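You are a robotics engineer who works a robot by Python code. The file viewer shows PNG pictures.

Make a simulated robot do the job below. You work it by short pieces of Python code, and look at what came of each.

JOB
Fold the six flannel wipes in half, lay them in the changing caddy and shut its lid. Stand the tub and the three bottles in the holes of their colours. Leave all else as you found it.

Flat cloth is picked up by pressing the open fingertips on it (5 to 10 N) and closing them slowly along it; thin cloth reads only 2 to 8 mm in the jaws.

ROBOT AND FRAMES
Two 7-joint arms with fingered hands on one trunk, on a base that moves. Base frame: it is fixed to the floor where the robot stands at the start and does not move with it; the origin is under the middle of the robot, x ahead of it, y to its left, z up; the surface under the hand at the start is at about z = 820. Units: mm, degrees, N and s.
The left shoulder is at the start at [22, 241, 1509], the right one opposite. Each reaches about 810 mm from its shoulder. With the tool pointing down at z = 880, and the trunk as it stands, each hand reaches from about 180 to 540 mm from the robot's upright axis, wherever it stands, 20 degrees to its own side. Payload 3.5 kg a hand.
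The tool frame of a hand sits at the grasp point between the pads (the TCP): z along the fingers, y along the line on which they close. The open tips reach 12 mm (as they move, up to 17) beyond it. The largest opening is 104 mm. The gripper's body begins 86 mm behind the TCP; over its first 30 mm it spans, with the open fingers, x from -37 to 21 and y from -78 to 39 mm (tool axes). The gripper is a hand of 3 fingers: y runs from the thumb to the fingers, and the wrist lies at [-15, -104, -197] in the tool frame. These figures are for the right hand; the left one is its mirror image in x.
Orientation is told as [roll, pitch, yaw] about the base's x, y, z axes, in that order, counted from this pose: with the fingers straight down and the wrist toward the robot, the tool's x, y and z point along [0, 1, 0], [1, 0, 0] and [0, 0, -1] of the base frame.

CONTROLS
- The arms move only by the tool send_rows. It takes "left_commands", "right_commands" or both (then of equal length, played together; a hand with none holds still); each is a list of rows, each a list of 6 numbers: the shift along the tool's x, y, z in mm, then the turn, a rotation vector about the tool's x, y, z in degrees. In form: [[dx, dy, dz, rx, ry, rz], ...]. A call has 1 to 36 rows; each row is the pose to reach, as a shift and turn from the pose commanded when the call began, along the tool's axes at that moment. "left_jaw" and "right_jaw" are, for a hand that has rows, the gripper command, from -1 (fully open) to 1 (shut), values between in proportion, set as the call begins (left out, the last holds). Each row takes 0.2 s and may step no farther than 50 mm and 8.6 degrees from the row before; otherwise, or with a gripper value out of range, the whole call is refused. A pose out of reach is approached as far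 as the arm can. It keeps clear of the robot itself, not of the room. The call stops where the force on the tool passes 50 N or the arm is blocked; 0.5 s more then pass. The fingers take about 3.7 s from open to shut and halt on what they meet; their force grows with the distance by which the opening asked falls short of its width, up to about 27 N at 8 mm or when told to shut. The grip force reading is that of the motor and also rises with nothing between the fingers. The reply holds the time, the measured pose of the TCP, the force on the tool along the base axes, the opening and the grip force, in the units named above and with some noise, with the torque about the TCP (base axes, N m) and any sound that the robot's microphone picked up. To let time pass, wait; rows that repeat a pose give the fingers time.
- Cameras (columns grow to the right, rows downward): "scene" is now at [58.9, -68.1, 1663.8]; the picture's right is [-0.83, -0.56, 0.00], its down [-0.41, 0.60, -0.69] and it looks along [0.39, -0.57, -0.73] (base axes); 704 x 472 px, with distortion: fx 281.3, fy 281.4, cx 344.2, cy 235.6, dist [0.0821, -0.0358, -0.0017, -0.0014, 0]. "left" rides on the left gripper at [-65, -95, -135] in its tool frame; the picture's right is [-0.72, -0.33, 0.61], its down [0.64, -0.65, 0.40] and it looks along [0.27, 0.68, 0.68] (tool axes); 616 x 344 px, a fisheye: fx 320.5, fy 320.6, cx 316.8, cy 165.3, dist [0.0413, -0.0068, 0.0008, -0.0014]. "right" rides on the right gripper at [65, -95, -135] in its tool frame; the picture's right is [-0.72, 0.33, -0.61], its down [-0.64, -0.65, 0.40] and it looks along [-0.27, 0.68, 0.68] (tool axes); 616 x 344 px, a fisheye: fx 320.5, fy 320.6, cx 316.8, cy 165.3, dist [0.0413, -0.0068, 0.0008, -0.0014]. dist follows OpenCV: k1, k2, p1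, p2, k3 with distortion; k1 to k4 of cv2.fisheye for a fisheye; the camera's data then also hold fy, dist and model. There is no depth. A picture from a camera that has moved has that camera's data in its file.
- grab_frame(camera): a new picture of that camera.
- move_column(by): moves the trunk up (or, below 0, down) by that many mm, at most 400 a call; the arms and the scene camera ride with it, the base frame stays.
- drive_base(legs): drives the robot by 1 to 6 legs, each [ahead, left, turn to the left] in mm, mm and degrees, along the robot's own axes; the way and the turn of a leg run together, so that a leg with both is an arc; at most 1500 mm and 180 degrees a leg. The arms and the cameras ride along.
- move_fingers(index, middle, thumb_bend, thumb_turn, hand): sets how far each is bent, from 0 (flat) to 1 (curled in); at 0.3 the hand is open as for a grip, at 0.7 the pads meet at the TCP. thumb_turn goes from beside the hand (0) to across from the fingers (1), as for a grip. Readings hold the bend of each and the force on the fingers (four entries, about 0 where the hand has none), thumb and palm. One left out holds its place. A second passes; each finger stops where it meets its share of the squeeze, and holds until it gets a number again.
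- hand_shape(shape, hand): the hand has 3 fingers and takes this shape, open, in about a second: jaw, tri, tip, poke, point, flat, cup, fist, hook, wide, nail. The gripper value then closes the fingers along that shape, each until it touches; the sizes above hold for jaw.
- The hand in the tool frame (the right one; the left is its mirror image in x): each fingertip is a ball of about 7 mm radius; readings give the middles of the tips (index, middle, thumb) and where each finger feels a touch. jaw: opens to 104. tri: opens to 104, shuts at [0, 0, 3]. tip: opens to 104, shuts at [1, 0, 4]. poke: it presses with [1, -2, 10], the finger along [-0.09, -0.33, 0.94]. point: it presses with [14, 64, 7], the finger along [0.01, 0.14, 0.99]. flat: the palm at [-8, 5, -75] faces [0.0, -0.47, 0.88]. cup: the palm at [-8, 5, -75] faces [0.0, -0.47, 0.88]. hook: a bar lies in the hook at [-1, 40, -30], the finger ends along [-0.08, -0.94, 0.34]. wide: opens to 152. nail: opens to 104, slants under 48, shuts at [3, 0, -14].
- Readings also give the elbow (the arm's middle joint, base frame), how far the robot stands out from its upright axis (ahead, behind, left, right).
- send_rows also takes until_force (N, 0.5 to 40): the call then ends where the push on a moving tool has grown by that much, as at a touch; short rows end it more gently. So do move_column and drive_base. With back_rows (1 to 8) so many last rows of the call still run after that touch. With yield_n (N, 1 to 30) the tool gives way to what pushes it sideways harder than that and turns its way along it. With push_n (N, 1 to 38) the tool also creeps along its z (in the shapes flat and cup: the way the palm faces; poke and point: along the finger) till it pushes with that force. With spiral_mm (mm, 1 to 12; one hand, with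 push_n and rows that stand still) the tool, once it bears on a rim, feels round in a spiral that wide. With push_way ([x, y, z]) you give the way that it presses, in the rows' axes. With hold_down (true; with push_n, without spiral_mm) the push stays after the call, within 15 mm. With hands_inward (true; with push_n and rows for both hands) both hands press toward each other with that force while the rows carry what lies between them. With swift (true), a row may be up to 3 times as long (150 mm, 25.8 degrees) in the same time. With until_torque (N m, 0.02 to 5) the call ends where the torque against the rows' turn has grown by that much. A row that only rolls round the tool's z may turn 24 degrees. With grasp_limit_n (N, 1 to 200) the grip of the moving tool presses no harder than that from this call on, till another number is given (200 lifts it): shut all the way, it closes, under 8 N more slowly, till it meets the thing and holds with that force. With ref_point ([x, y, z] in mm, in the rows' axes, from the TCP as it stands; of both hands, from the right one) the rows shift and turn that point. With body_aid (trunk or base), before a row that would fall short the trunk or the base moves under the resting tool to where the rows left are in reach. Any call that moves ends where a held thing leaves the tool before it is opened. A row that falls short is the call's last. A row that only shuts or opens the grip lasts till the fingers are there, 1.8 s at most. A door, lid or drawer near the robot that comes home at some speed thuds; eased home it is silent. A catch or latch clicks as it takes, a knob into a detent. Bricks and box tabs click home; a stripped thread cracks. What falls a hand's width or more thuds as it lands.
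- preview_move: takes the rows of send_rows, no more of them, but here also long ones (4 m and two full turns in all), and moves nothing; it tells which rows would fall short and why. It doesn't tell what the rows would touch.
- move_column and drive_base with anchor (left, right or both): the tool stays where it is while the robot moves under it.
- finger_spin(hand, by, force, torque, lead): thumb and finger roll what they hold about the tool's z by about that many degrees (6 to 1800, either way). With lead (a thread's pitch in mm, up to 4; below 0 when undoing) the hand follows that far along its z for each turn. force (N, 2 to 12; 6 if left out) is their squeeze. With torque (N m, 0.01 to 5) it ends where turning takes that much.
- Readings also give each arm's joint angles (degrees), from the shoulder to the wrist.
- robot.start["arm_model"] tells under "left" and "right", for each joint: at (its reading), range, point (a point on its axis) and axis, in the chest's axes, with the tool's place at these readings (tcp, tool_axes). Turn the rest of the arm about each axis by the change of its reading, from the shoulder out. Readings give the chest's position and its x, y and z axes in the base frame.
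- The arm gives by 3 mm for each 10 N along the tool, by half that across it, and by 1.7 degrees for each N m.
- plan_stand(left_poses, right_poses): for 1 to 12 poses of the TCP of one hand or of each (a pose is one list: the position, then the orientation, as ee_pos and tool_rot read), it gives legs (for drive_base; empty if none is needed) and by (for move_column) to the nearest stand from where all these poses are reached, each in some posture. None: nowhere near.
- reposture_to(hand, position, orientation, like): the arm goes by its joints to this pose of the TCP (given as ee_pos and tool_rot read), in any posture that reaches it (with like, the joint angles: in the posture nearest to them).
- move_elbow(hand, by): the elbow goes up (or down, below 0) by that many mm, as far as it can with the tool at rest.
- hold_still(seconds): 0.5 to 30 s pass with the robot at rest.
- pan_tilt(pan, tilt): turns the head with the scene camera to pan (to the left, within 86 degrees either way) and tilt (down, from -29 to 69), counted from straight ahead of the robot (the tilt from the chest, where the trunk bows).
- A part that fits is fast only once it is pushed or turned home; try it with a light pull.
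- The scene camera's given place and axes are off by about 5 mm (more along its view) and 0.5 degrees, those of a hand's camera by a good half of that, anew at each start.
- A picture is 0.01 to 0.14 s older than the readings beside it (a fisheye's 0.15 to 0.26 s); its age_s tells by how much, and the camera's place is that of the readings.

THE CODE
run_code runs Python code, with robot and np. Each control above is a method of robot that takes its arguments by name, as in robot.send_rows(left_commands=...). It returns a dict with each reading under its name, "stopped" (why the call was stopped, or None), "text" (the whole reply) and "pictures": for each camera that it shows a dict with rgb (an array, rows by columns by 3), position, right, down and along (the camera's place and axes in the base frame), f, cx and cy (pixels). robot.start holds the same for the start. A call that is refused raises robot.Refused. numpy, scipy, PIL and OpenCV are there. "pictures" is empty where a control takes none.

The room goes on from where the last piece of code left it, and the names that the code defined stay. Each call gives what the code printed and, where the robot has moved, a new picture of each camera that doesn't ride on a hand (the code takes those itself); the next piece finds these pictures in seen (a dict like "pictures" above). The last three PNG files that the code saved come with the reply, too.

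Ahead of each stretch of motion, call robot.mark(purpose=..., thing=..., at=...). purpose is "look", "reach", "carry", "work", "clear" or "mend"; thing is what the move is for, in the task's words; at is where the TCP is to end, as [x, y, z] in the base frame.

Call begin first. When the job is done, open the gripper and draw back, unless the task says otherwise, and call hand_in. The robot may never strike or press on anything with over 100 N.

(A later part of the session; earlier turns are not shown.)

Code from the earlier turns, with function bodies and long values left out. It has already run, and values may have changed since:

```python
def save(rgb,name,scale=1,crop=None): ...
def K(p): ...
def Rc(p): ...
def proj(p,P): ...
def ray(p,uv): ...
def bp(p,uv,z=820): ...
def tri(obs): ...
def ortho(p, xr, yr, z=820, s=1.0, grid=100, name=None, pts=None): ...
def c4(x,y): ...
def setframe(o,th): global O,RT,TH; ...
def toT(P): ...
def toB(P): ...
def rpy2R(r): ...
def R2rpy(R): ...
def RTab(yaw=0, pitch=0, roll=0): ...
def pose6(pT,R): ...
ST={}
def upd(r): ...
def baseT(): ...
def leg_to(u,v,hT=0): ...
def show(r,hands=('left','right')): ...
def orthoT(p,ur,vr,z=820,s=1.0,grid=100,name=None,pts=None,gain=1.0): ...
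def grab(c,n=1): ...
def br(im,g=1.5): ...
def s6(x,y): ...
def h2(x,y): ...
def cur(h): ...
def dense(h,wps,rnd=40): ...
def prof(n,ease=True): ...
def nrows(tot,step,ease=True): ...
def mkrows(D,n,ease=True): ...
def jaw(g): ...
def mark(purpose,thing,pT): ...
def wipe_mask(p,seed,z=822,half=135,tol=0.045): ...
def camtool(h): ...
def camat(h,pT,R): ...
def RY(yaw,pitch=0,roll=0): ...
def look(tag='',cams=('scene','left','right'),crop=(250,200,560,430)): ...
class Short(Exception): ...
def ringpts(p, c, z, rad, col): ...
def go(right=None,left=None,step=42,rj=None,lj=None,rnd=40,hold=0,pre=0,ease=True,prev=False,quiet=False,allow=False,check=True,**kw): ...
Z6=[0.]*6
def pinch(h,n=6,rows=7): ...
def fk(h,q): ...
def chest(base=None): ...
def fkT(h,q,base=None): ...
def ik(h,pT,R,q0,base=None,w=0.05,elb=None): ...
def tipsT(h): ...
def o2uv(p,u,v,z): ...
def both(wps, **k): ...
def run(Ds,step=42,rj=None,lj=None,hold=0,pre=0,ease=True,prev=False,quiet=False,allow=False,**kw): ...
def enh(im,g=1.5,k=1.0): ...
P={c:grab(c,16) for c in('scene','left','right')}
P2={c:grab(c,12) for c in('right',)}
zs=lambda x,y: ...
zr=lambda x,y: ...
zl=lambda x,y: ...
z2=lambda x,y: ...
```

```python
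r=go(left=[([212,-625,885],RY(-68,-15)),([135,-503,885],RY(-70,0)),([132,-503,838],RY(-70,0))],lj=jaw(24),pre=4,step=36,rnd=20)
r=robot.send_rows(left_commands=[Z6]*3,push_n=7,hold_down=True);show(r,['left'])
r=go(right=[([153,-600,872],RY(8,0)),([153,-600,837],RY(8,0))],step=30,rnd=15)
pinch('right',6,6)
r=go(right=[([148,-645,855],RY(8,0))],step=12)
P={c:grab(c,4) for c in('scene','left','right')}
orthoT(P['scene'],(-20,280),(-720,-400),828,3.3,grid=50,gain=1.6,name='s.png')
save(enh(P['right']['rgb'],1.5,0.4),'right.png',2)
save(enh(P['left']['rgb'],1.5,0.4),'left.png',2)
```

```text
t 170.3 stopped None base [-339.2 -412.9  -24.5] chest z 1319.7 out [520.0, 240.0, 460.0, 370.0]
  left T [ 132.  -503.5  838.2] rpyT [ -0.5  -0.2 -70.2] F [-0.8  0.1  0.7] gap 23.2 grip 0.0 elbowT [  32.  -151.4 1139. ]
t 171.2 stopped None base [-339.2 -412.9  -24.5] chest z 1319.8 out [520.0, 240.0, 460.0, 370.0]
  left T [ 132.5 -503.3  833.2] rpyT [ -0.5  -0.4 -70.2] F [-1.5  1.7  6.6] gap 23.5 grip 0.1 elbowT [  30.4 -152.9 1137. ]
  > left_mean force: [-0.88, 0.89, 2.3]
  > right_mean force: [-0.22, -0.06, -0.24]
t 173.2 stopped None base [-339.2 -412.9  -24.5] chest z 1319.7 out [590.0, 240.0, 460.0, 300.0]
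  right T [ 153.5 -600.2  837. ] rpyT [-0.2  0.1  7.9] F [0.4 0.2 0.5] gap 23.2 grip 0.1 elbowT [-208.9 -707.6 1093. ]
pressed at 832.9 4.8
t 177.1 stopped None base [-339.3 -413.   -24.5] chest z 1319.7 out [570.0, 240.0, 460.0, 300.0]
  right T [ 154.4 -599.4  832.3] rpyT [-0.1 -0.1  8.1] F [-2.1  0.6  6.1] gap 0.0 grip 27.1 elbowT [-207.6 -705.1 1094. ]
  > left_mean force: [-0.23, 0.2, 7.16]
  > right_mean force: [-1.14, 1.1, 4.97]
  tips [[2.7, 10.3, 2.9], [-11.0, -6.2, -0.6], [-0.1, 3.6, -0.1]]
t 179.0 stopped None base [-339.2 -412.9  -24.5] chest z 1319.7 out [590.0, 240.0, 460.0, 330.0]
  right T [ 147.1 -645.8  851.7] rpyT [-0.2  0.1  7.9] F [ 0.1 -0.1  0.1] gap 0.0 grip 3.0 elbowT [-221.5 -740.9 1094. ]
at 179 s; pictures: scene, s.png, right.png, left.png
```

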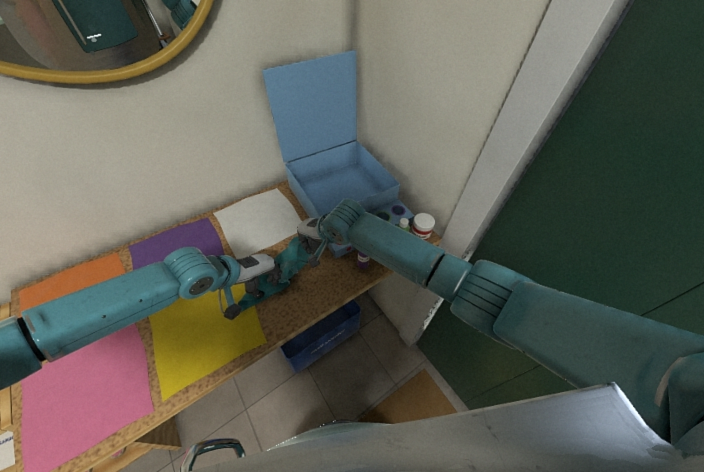

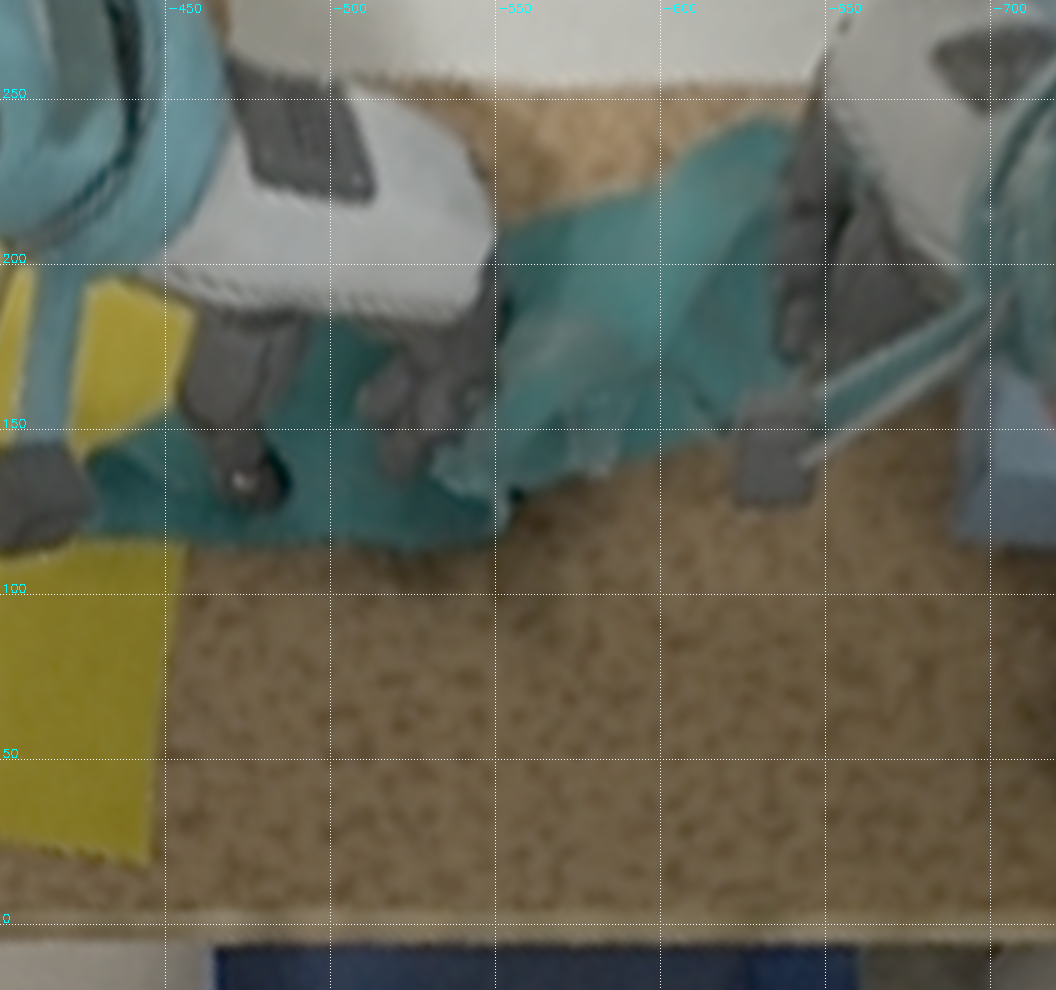

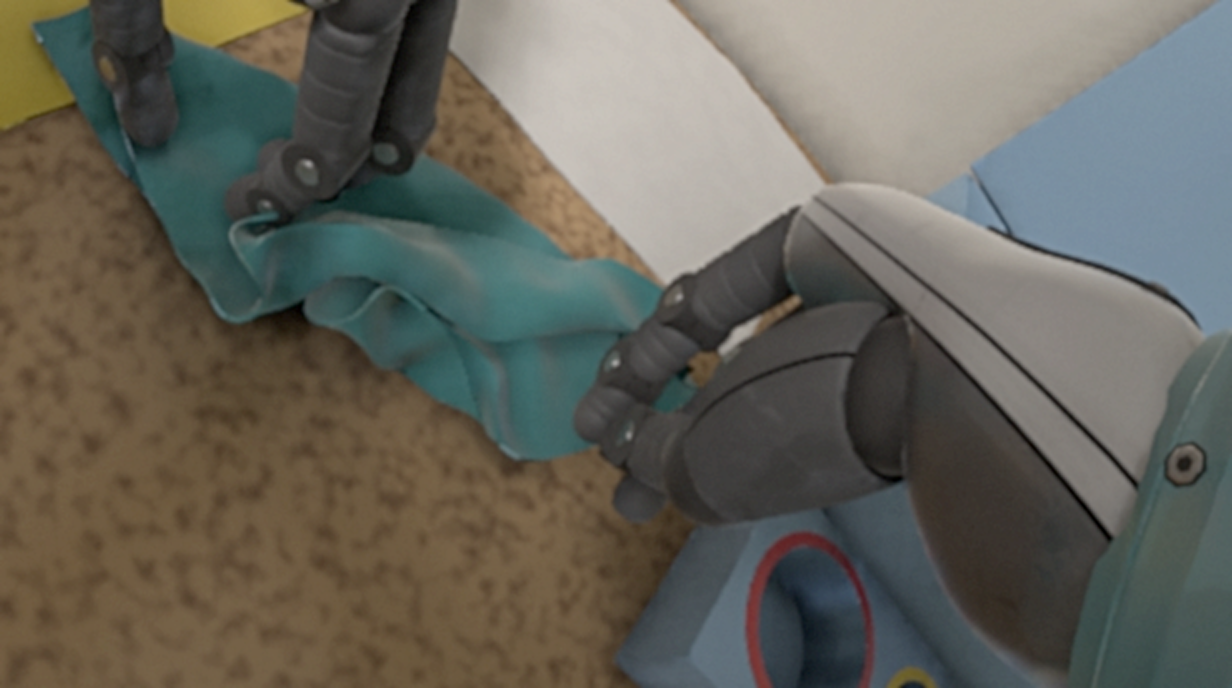

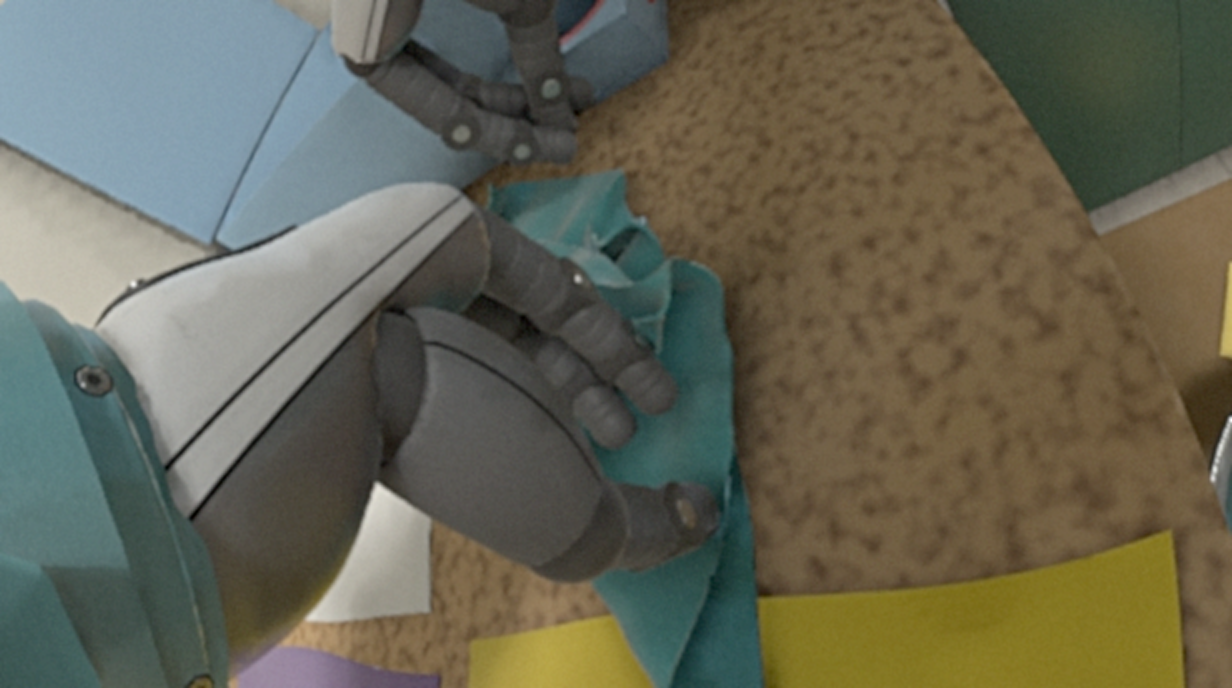

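```python
P={c:grab(c,20) for c in('left','right')}
save(enh(P['right']['rgb'],1.7,0.8),'right.png',7,(85,80,285,240))
save(enh(P['left']['rgb'],1.5,0.8),'left.png',8,(230,70,390,210))
print(ST['right_fingertips'])
```

```text
[[6.6, 10.8, 3.9], [-10.0, -5.6, -0.9], [1.1, 4.8, -1.9]]
at 179 s; pictures: right.png, left.png
```

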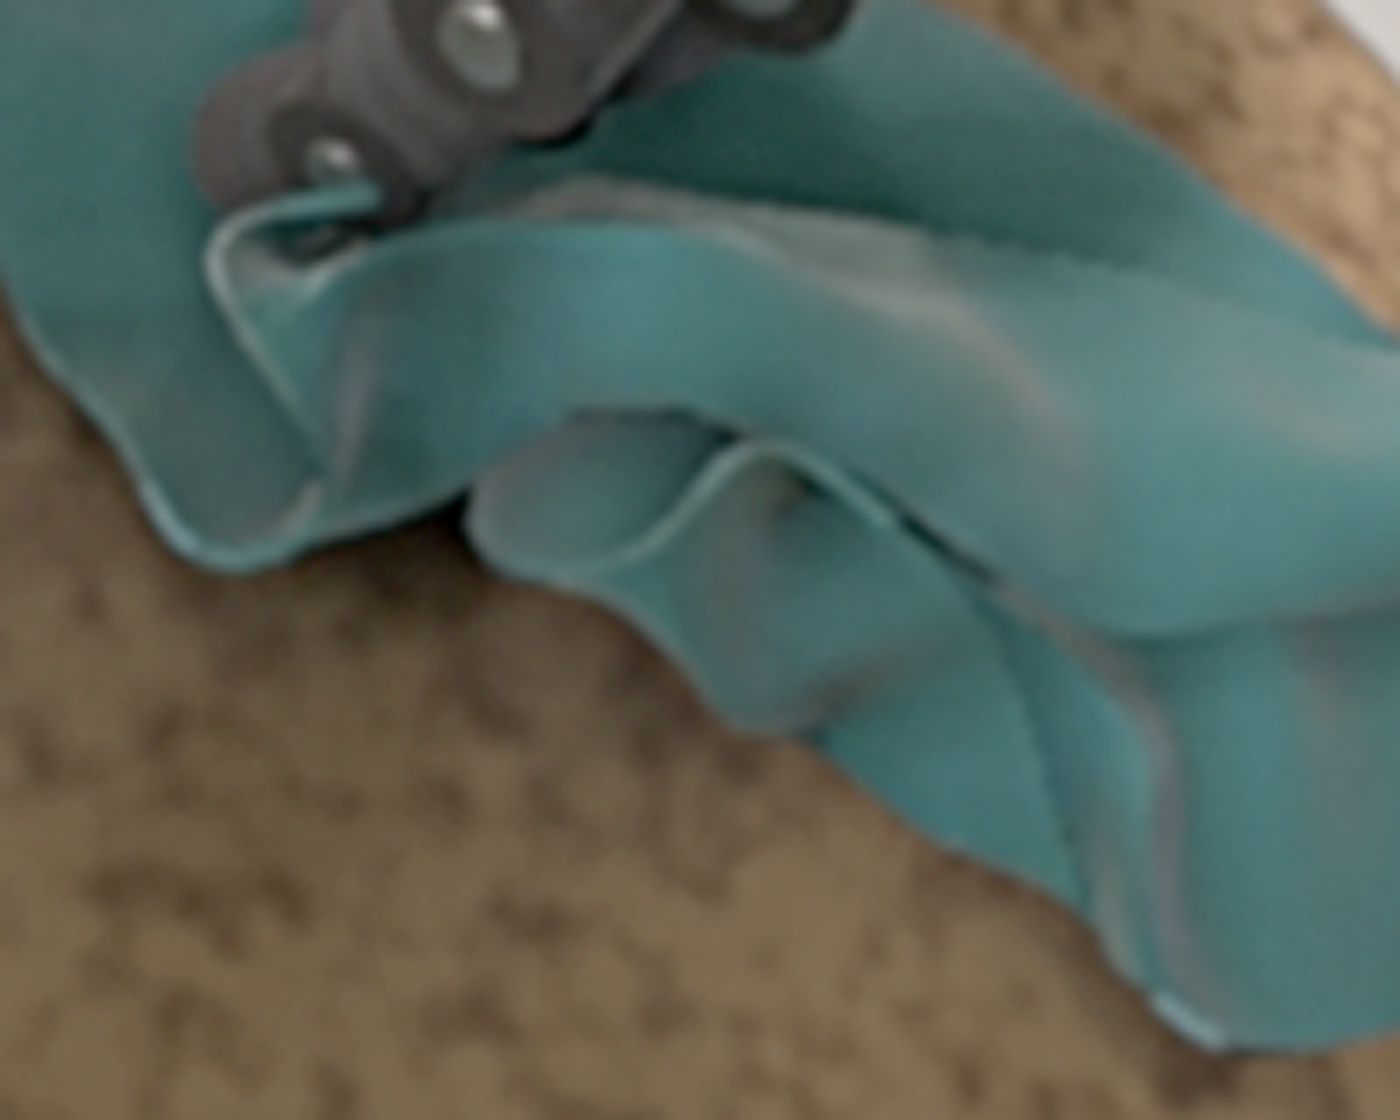

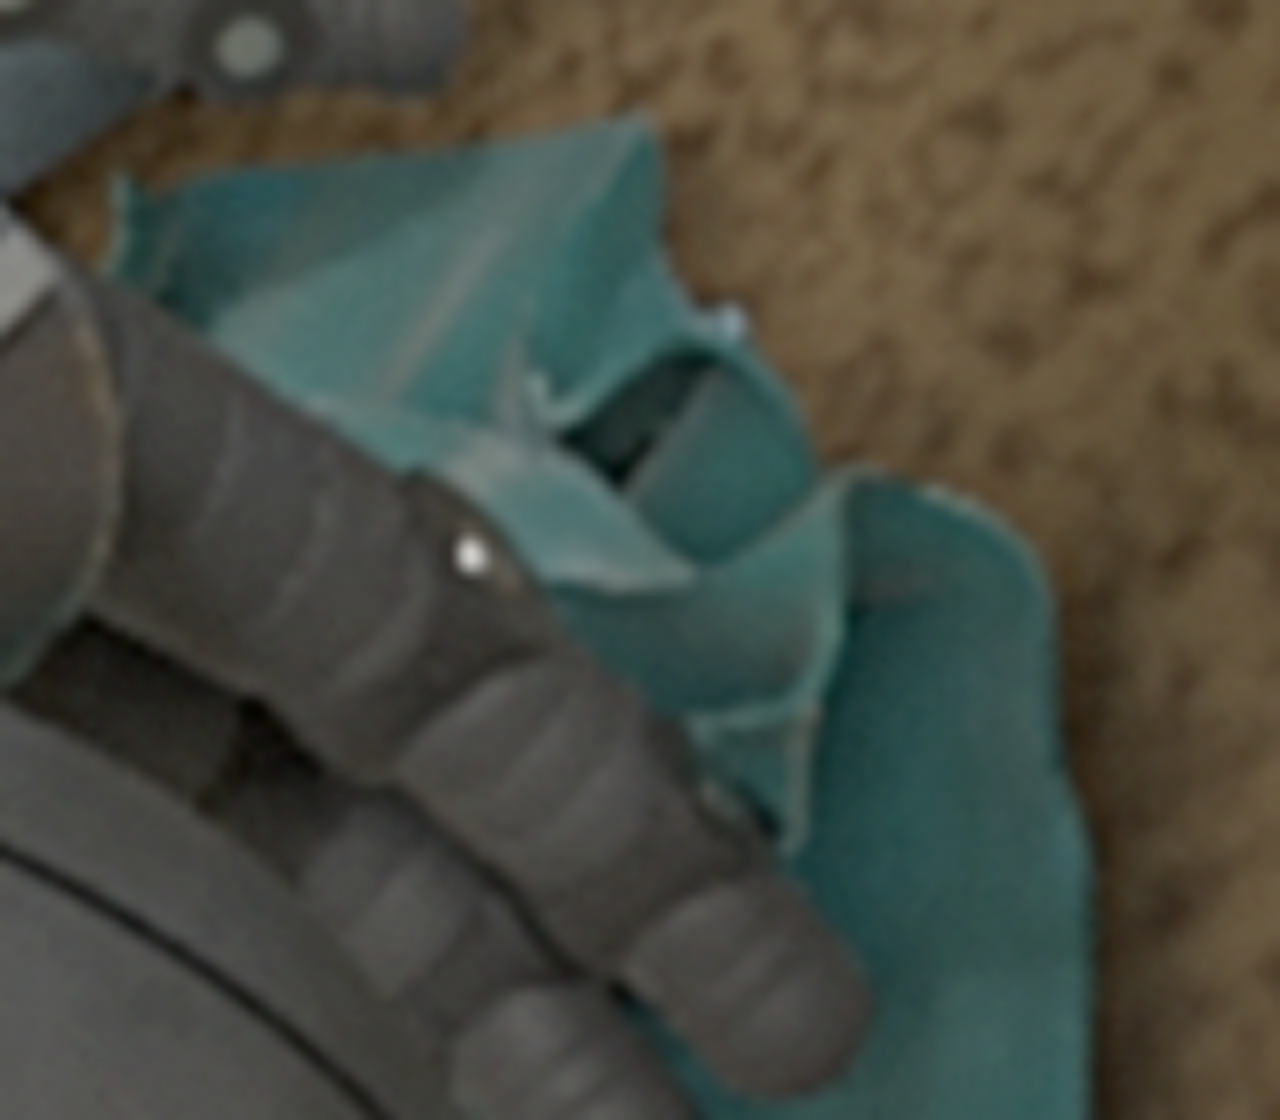

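```python
r=go(left=[([132,-500,872],RY(-70,0)),([125,-400,885],RY(-70,0))],right=[([135,-635,880],RY(20,0)),([100,-575,880],RY(65,0))],rj=jaw(24),step=36,rnd=15)
P={c:grab(c,10) for c in('scene','left','right')}
orthoT(P['scene'],(40,280),(-700,-380),828,3.6,grid=50,gain=1.6,name='s.png')
orthoT(P['right'],(40,280),(-700,-380),828,3.6,grid=50,gain=1.6,name='right.png')
orthoT(P['left'],(40,280),(-700,-380),828,3.6,grid=50,gain=1.6,name='left.png')
```

```text
t 181.6 stopped None base [-339.2 -412.9  -24.5] chest z 1319.7 out [530.0, 240.0, 550.0, 320.0]
  right T [ 100.4 -575.4  879.8] rpyT [ 0.1 -0.2 65.1] F [ 0.6 -0.1  0.5] gap 25.6 grip 0.0 elbowT [-196.6 -749.8 1121. ]
  left T [ 124.6 -398.7  881.2] rpyT [ -0.3   0.1 -69.7] F [-0.6 -0.1  0.4] gap 25.3 grip 0.1 elbowT [  15.3  -51.8 1185. ]
at 182 s; pictures: scene, s.png, right.png, left.png
```

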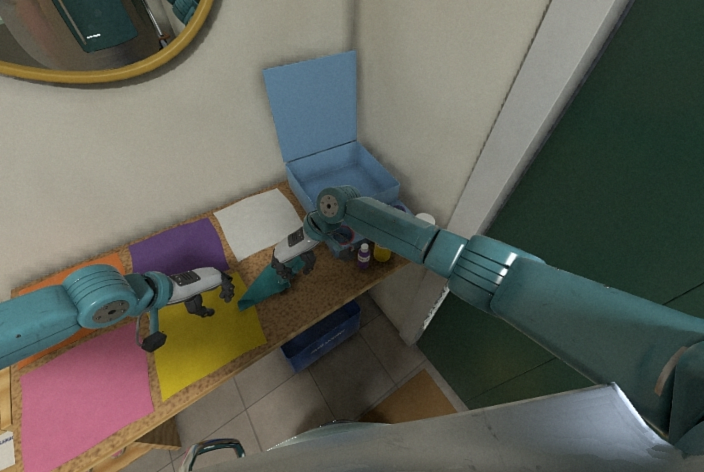

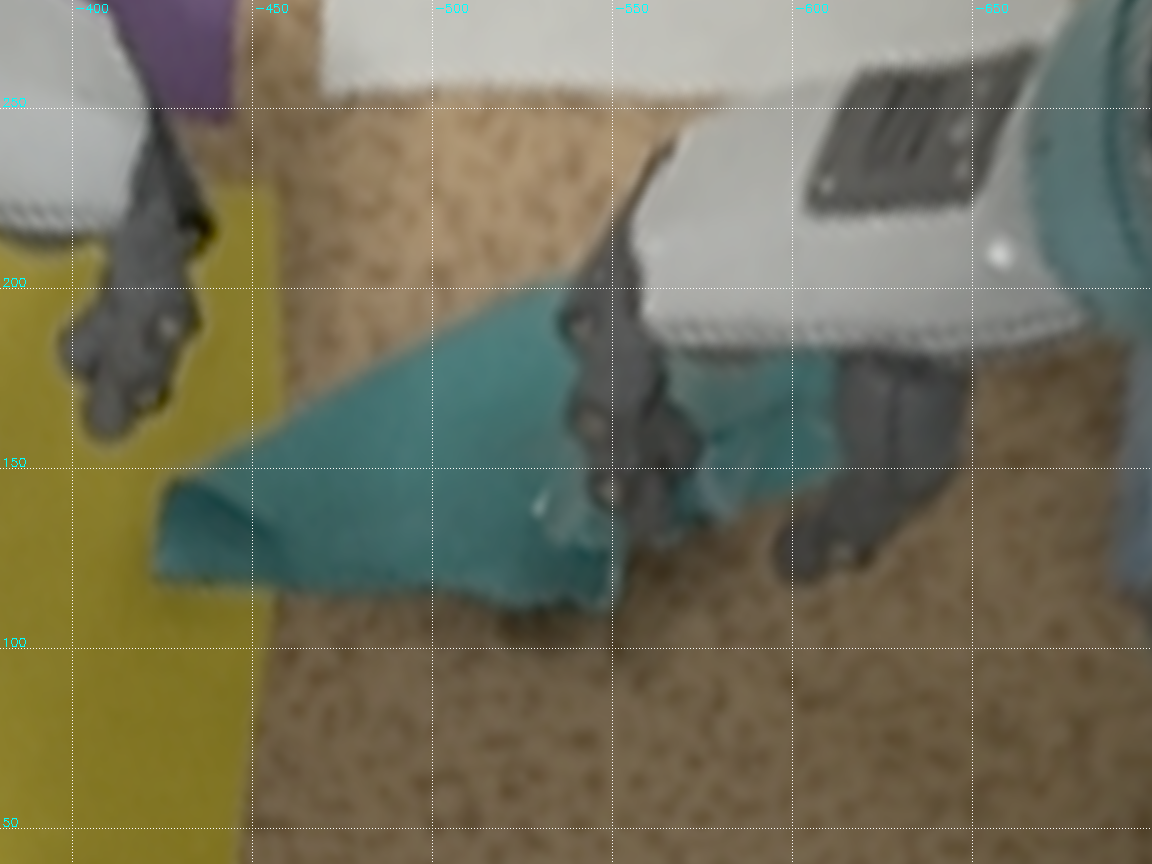

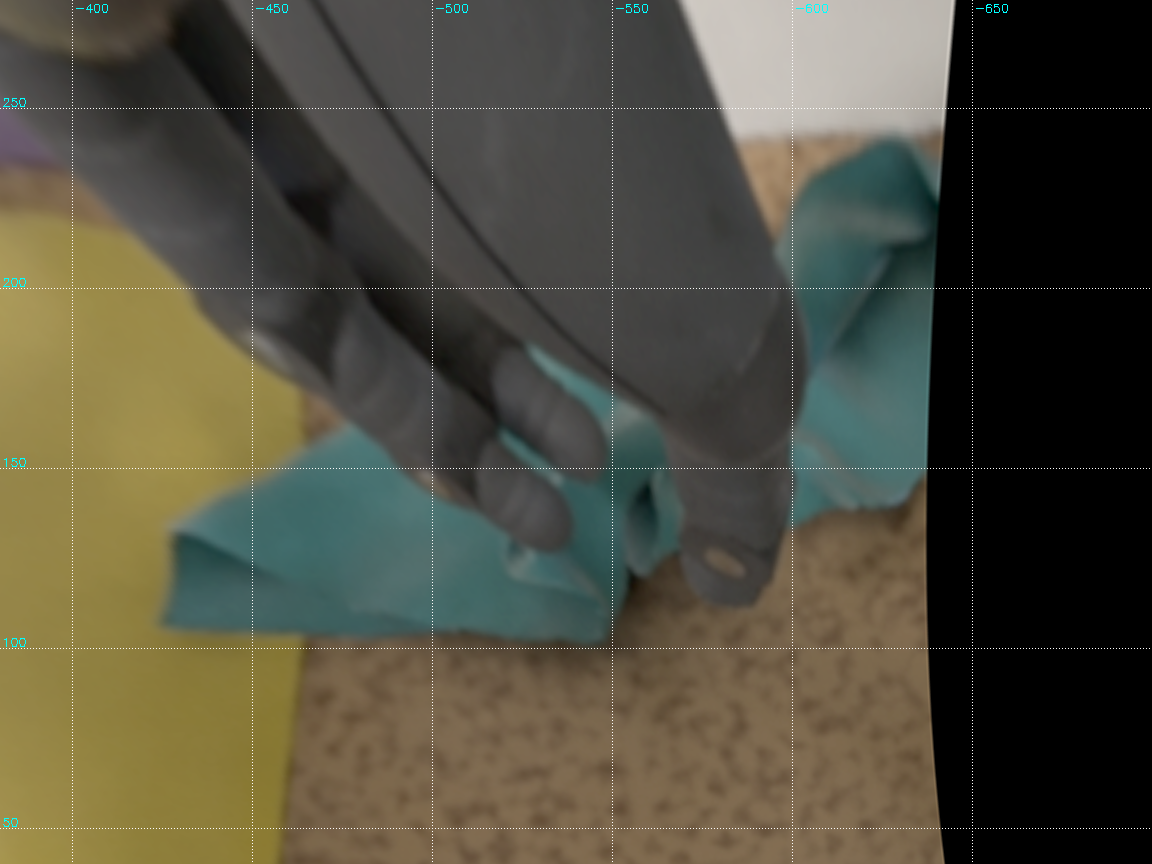

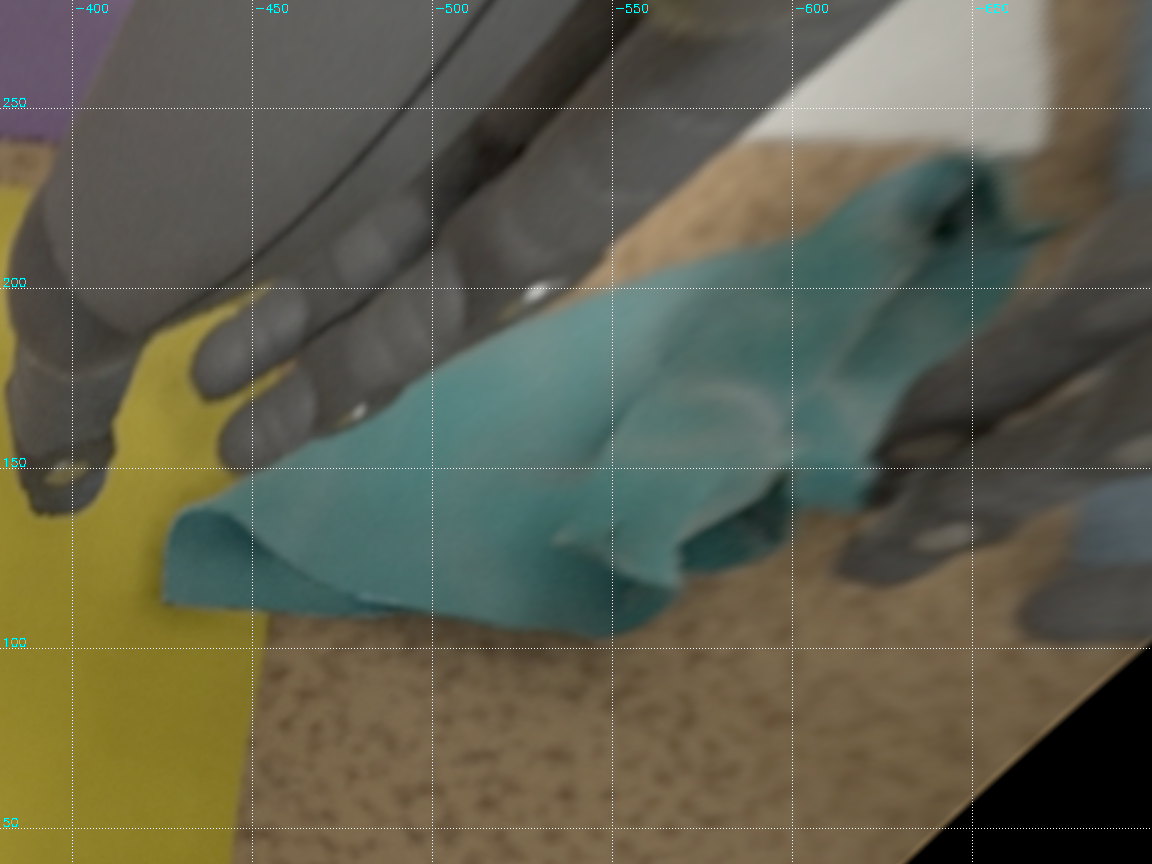

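```python
r=go(right=[([109,-526,862],RY(80,0)),([109,-526,837],RY(80,0))],rj=jaw(22),step=30,rnd=12)
pinch('right',6,6)
r=go(right=[([115,-535,865],RY(78,0)),([125,-625,890],RY(65,0))],step=22,rnd=15)
P={c:grab(c,6) for c in('scene','left','right')}
orthoT(P['scene'],(40,280),(-700,-380),828,3.6,grid=50,gain=1.6,name='s.png')
save(enh(P['right']['rgb'],1.5,0.4),'right.png',2)
save(enh(P['left']['rgb'],1.5,0.4),'left.png',2)
```

```text
t 183.1 stopped None base [-339.3 -413.   -24.5] chest z 1319.5 out [540.0, 240.0, 540.0, 310.0]
  right T [ 107.4 -525.4  837.5] rpyT [ 0.1  0.  80.3] F [0.2 0.4 0.6] gap 21.6 grip 0.2 elbowT [-142.5 -648.9 1165. ]
pressed at 834.7 0.6
t 185.7 stopped None base [-339.2 -412.9  -24.5] chest z 1319.5 out [540.0, 240.0, 540.0, 310.0]
  right T [ 106.4 -524.9  833.2] rpyT [-0.1  0.  80.2] F [ 1.8 -0.2  5.3] gap 0.0 grip 27.4 elbowT [-140.8 -641.  1168. ]
  > left_mean force: [-1.28, -0.22, 0.49]
  > right_mean force: [1.22, -0.08, 5.27]
  > right hand out of reach, approached as far as the arm can: row 2 (row 2: the arm is stretched; short by 0.0 mm and 0.0 degrees)
  tips [[6.7, 1.7, 3.1], [-8.7, 3.8, 3.8], [-0.7, -3.7, 2.7]]
t 187.8 stopped None base [-339.2 -412.9  -24.5] chest z 1319.8 out [580.0, 240.0, 540.0, 330.0]
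  right T [ 125.3 -625.3  888.9] rpyT [ 0.   0.  64.9] F [0.1 0.  0.4] gap 0.0 grip 26.7 elbowT [-169.4 -769.6 1168. ]
at 189 s; pictures: scene, s.png, right.png, left.png
```

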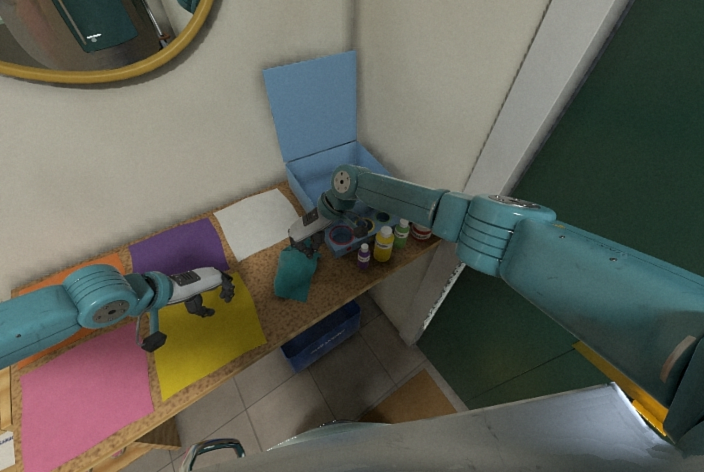

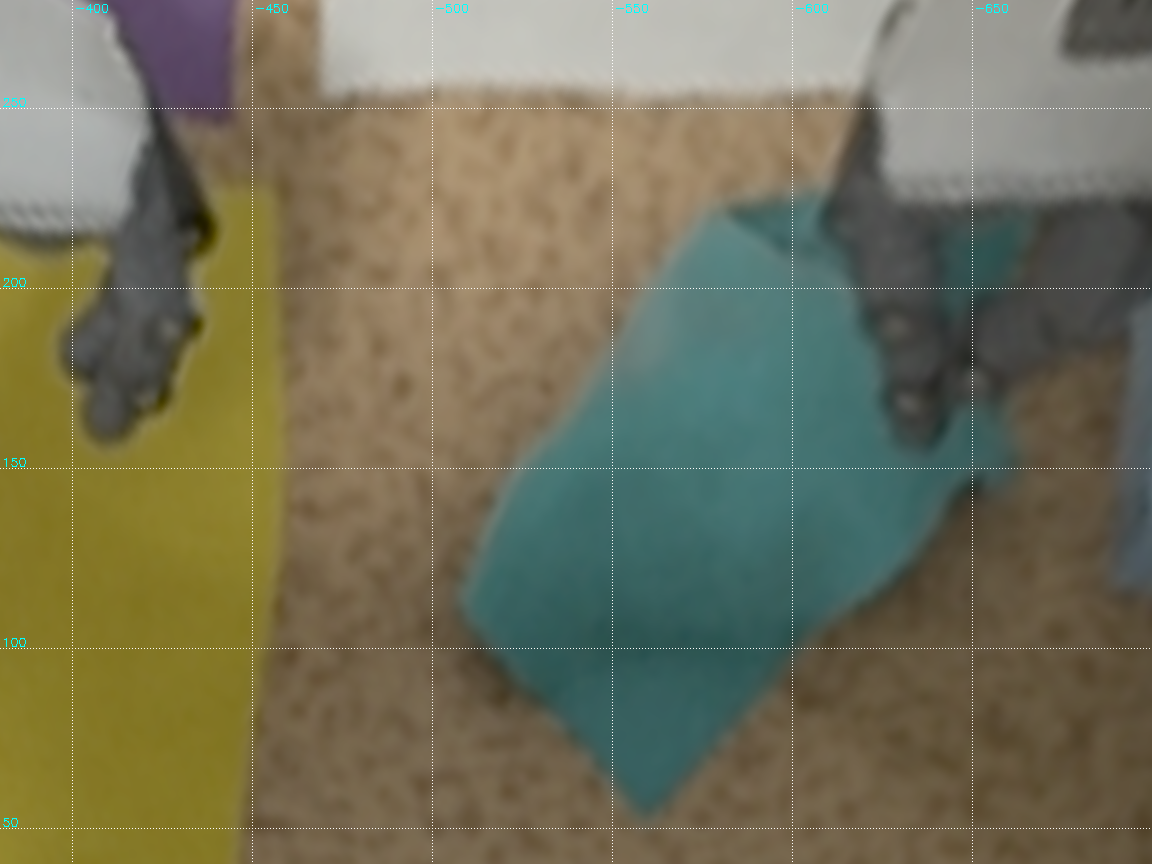

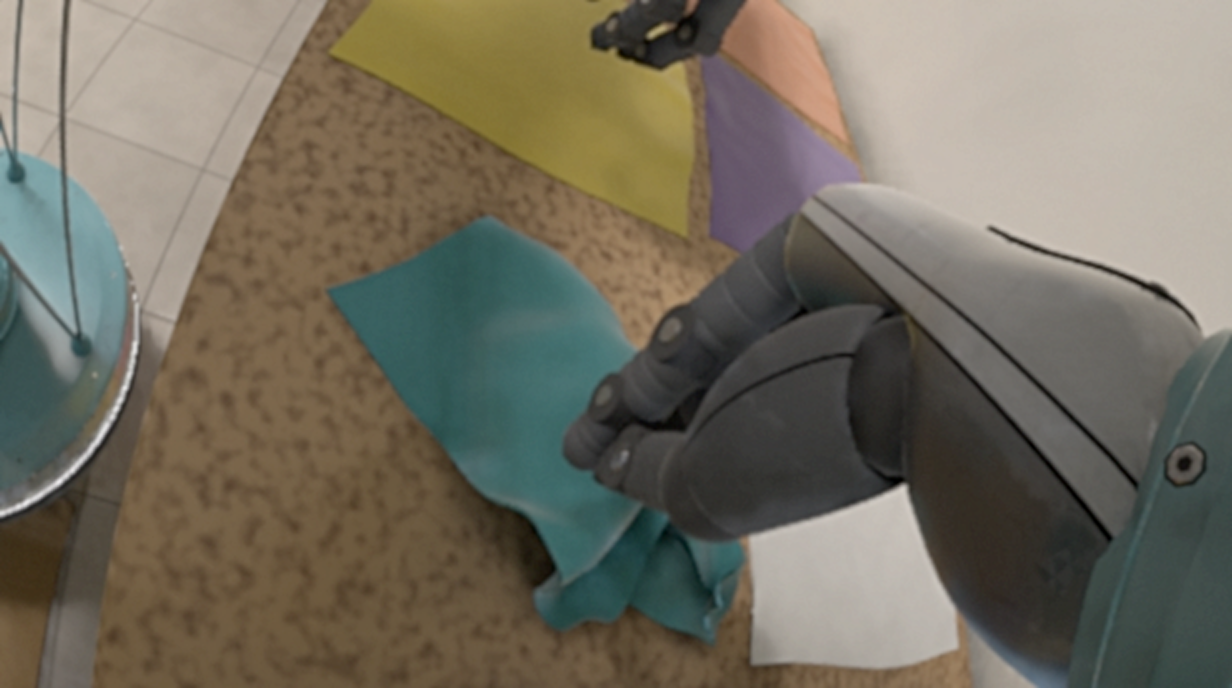

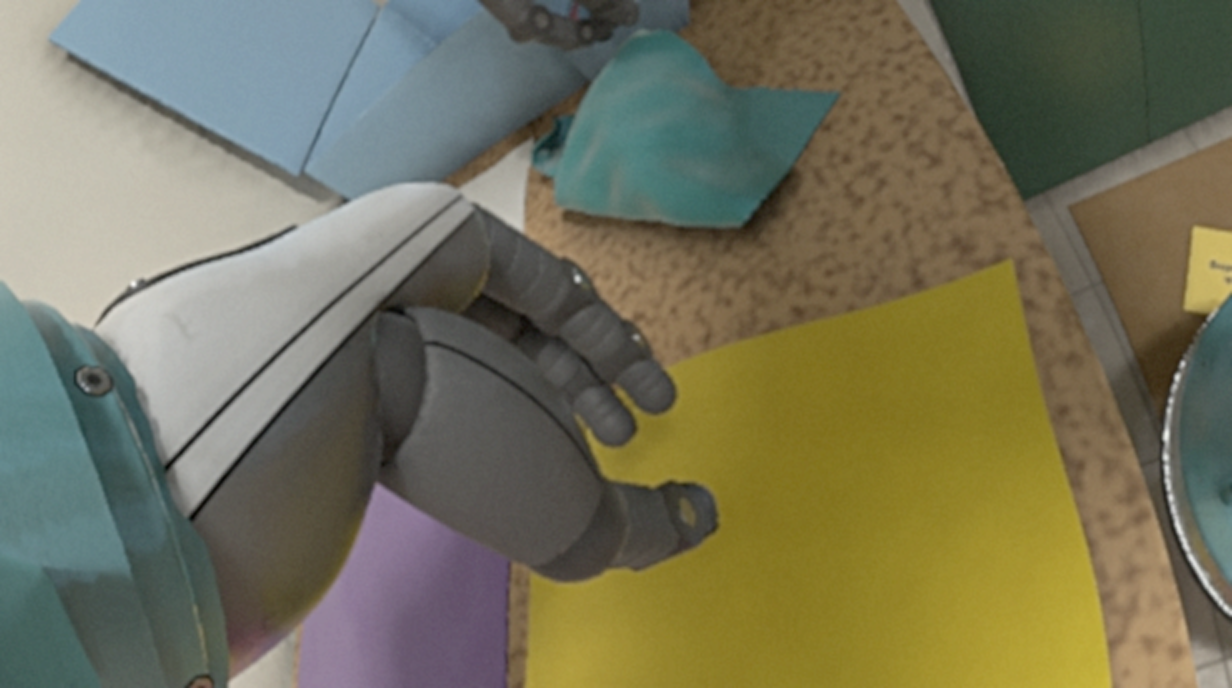

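```python
r=go(right=[([132,-640,893],RY(30,-20))],left=[([90,-500,875],RY(-50,0)),([78,-562,858],RY(-40,0))],lj=jaw(22),step=30)
P={c:grab(c,6) for c in('scene','left','right')}
orthoT(P['left'],(0,240),(-700,-450),823,3.6,grid=50,gain=1.6,name='s.png',pts=tipsT('left'))
save(enh(P['right']['rgb'],1.5,0.4),'right.png',2)
```

```text
t 191.2 stopped None base [-339.2 -412.9  -24.5] chest z 1319.8 out [560.0, 240.0, 390.0, 420.0]
  right T [ 131.6 -640.3  892.3] rpyT [  0.1 -19.7  29.8] F [-0.2 -0.3 -0.6] gap 0.0 grip 3.4 elbowT [-254.8 -827.9 1124. ]
  left T [  77.5 -562.   857.5] rpyT [  0.3  -0.1 -39.9] F [-0.   0.1  0.5] gap 21.6 grip 0.0 elbowT [ -17.6 -206.9 1081. ]
at 191 s; pictures: scene, s.png, right.png
```

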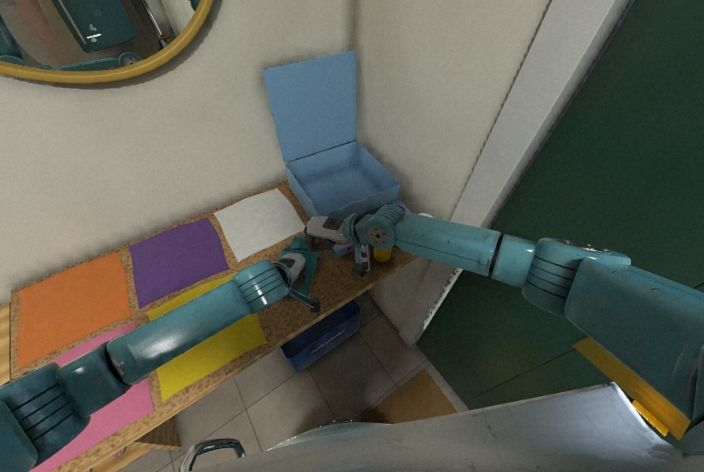

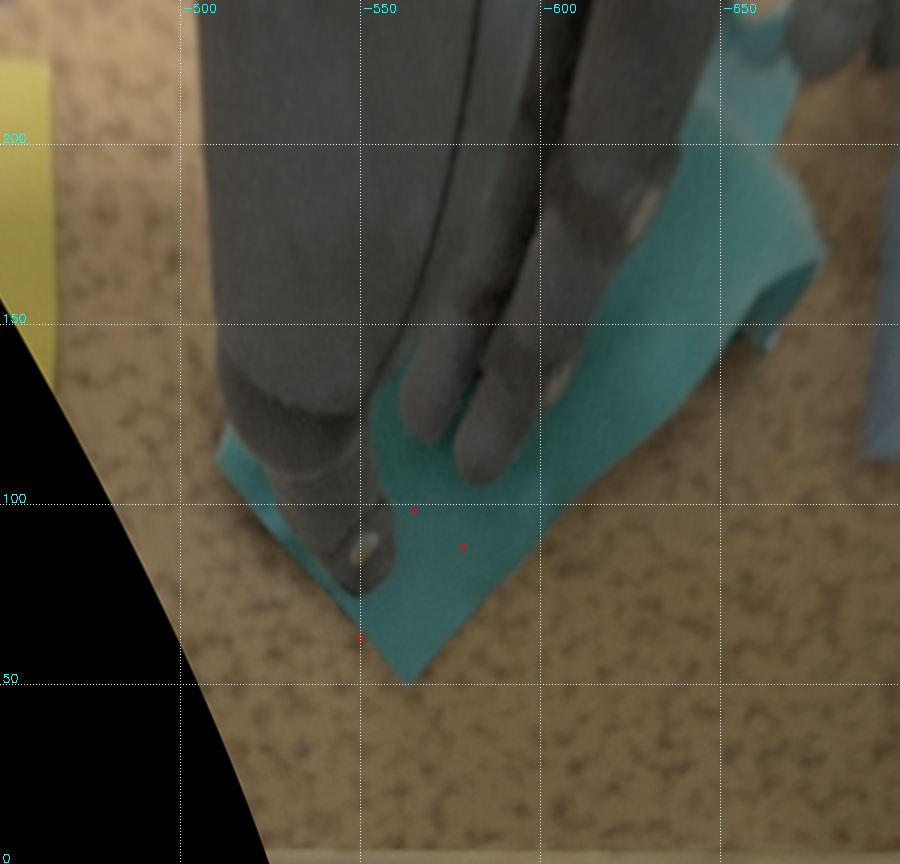

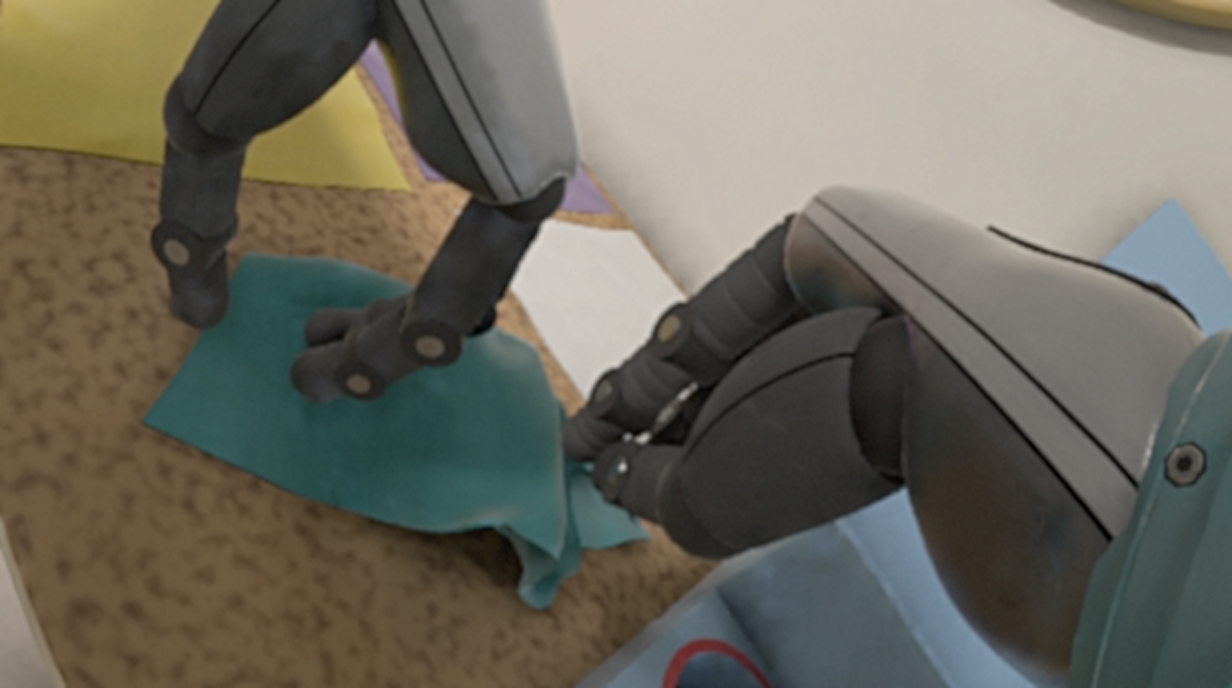

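```python
P={c:grab(c,24) for c in('left','right')}
save(enh(P['right']['rgb'],1.8,0.8),'right.png',11,(220,190,335,315))
print(proj(P['left'],toB([150,-660,835])))
save(enh(P['left']['rgb'],1.8,0.8),'left.png',5,(270,60,520,290))
```

```text
[[318.9 100.5]]
at 191 s; pictures: right.png, left.png
```

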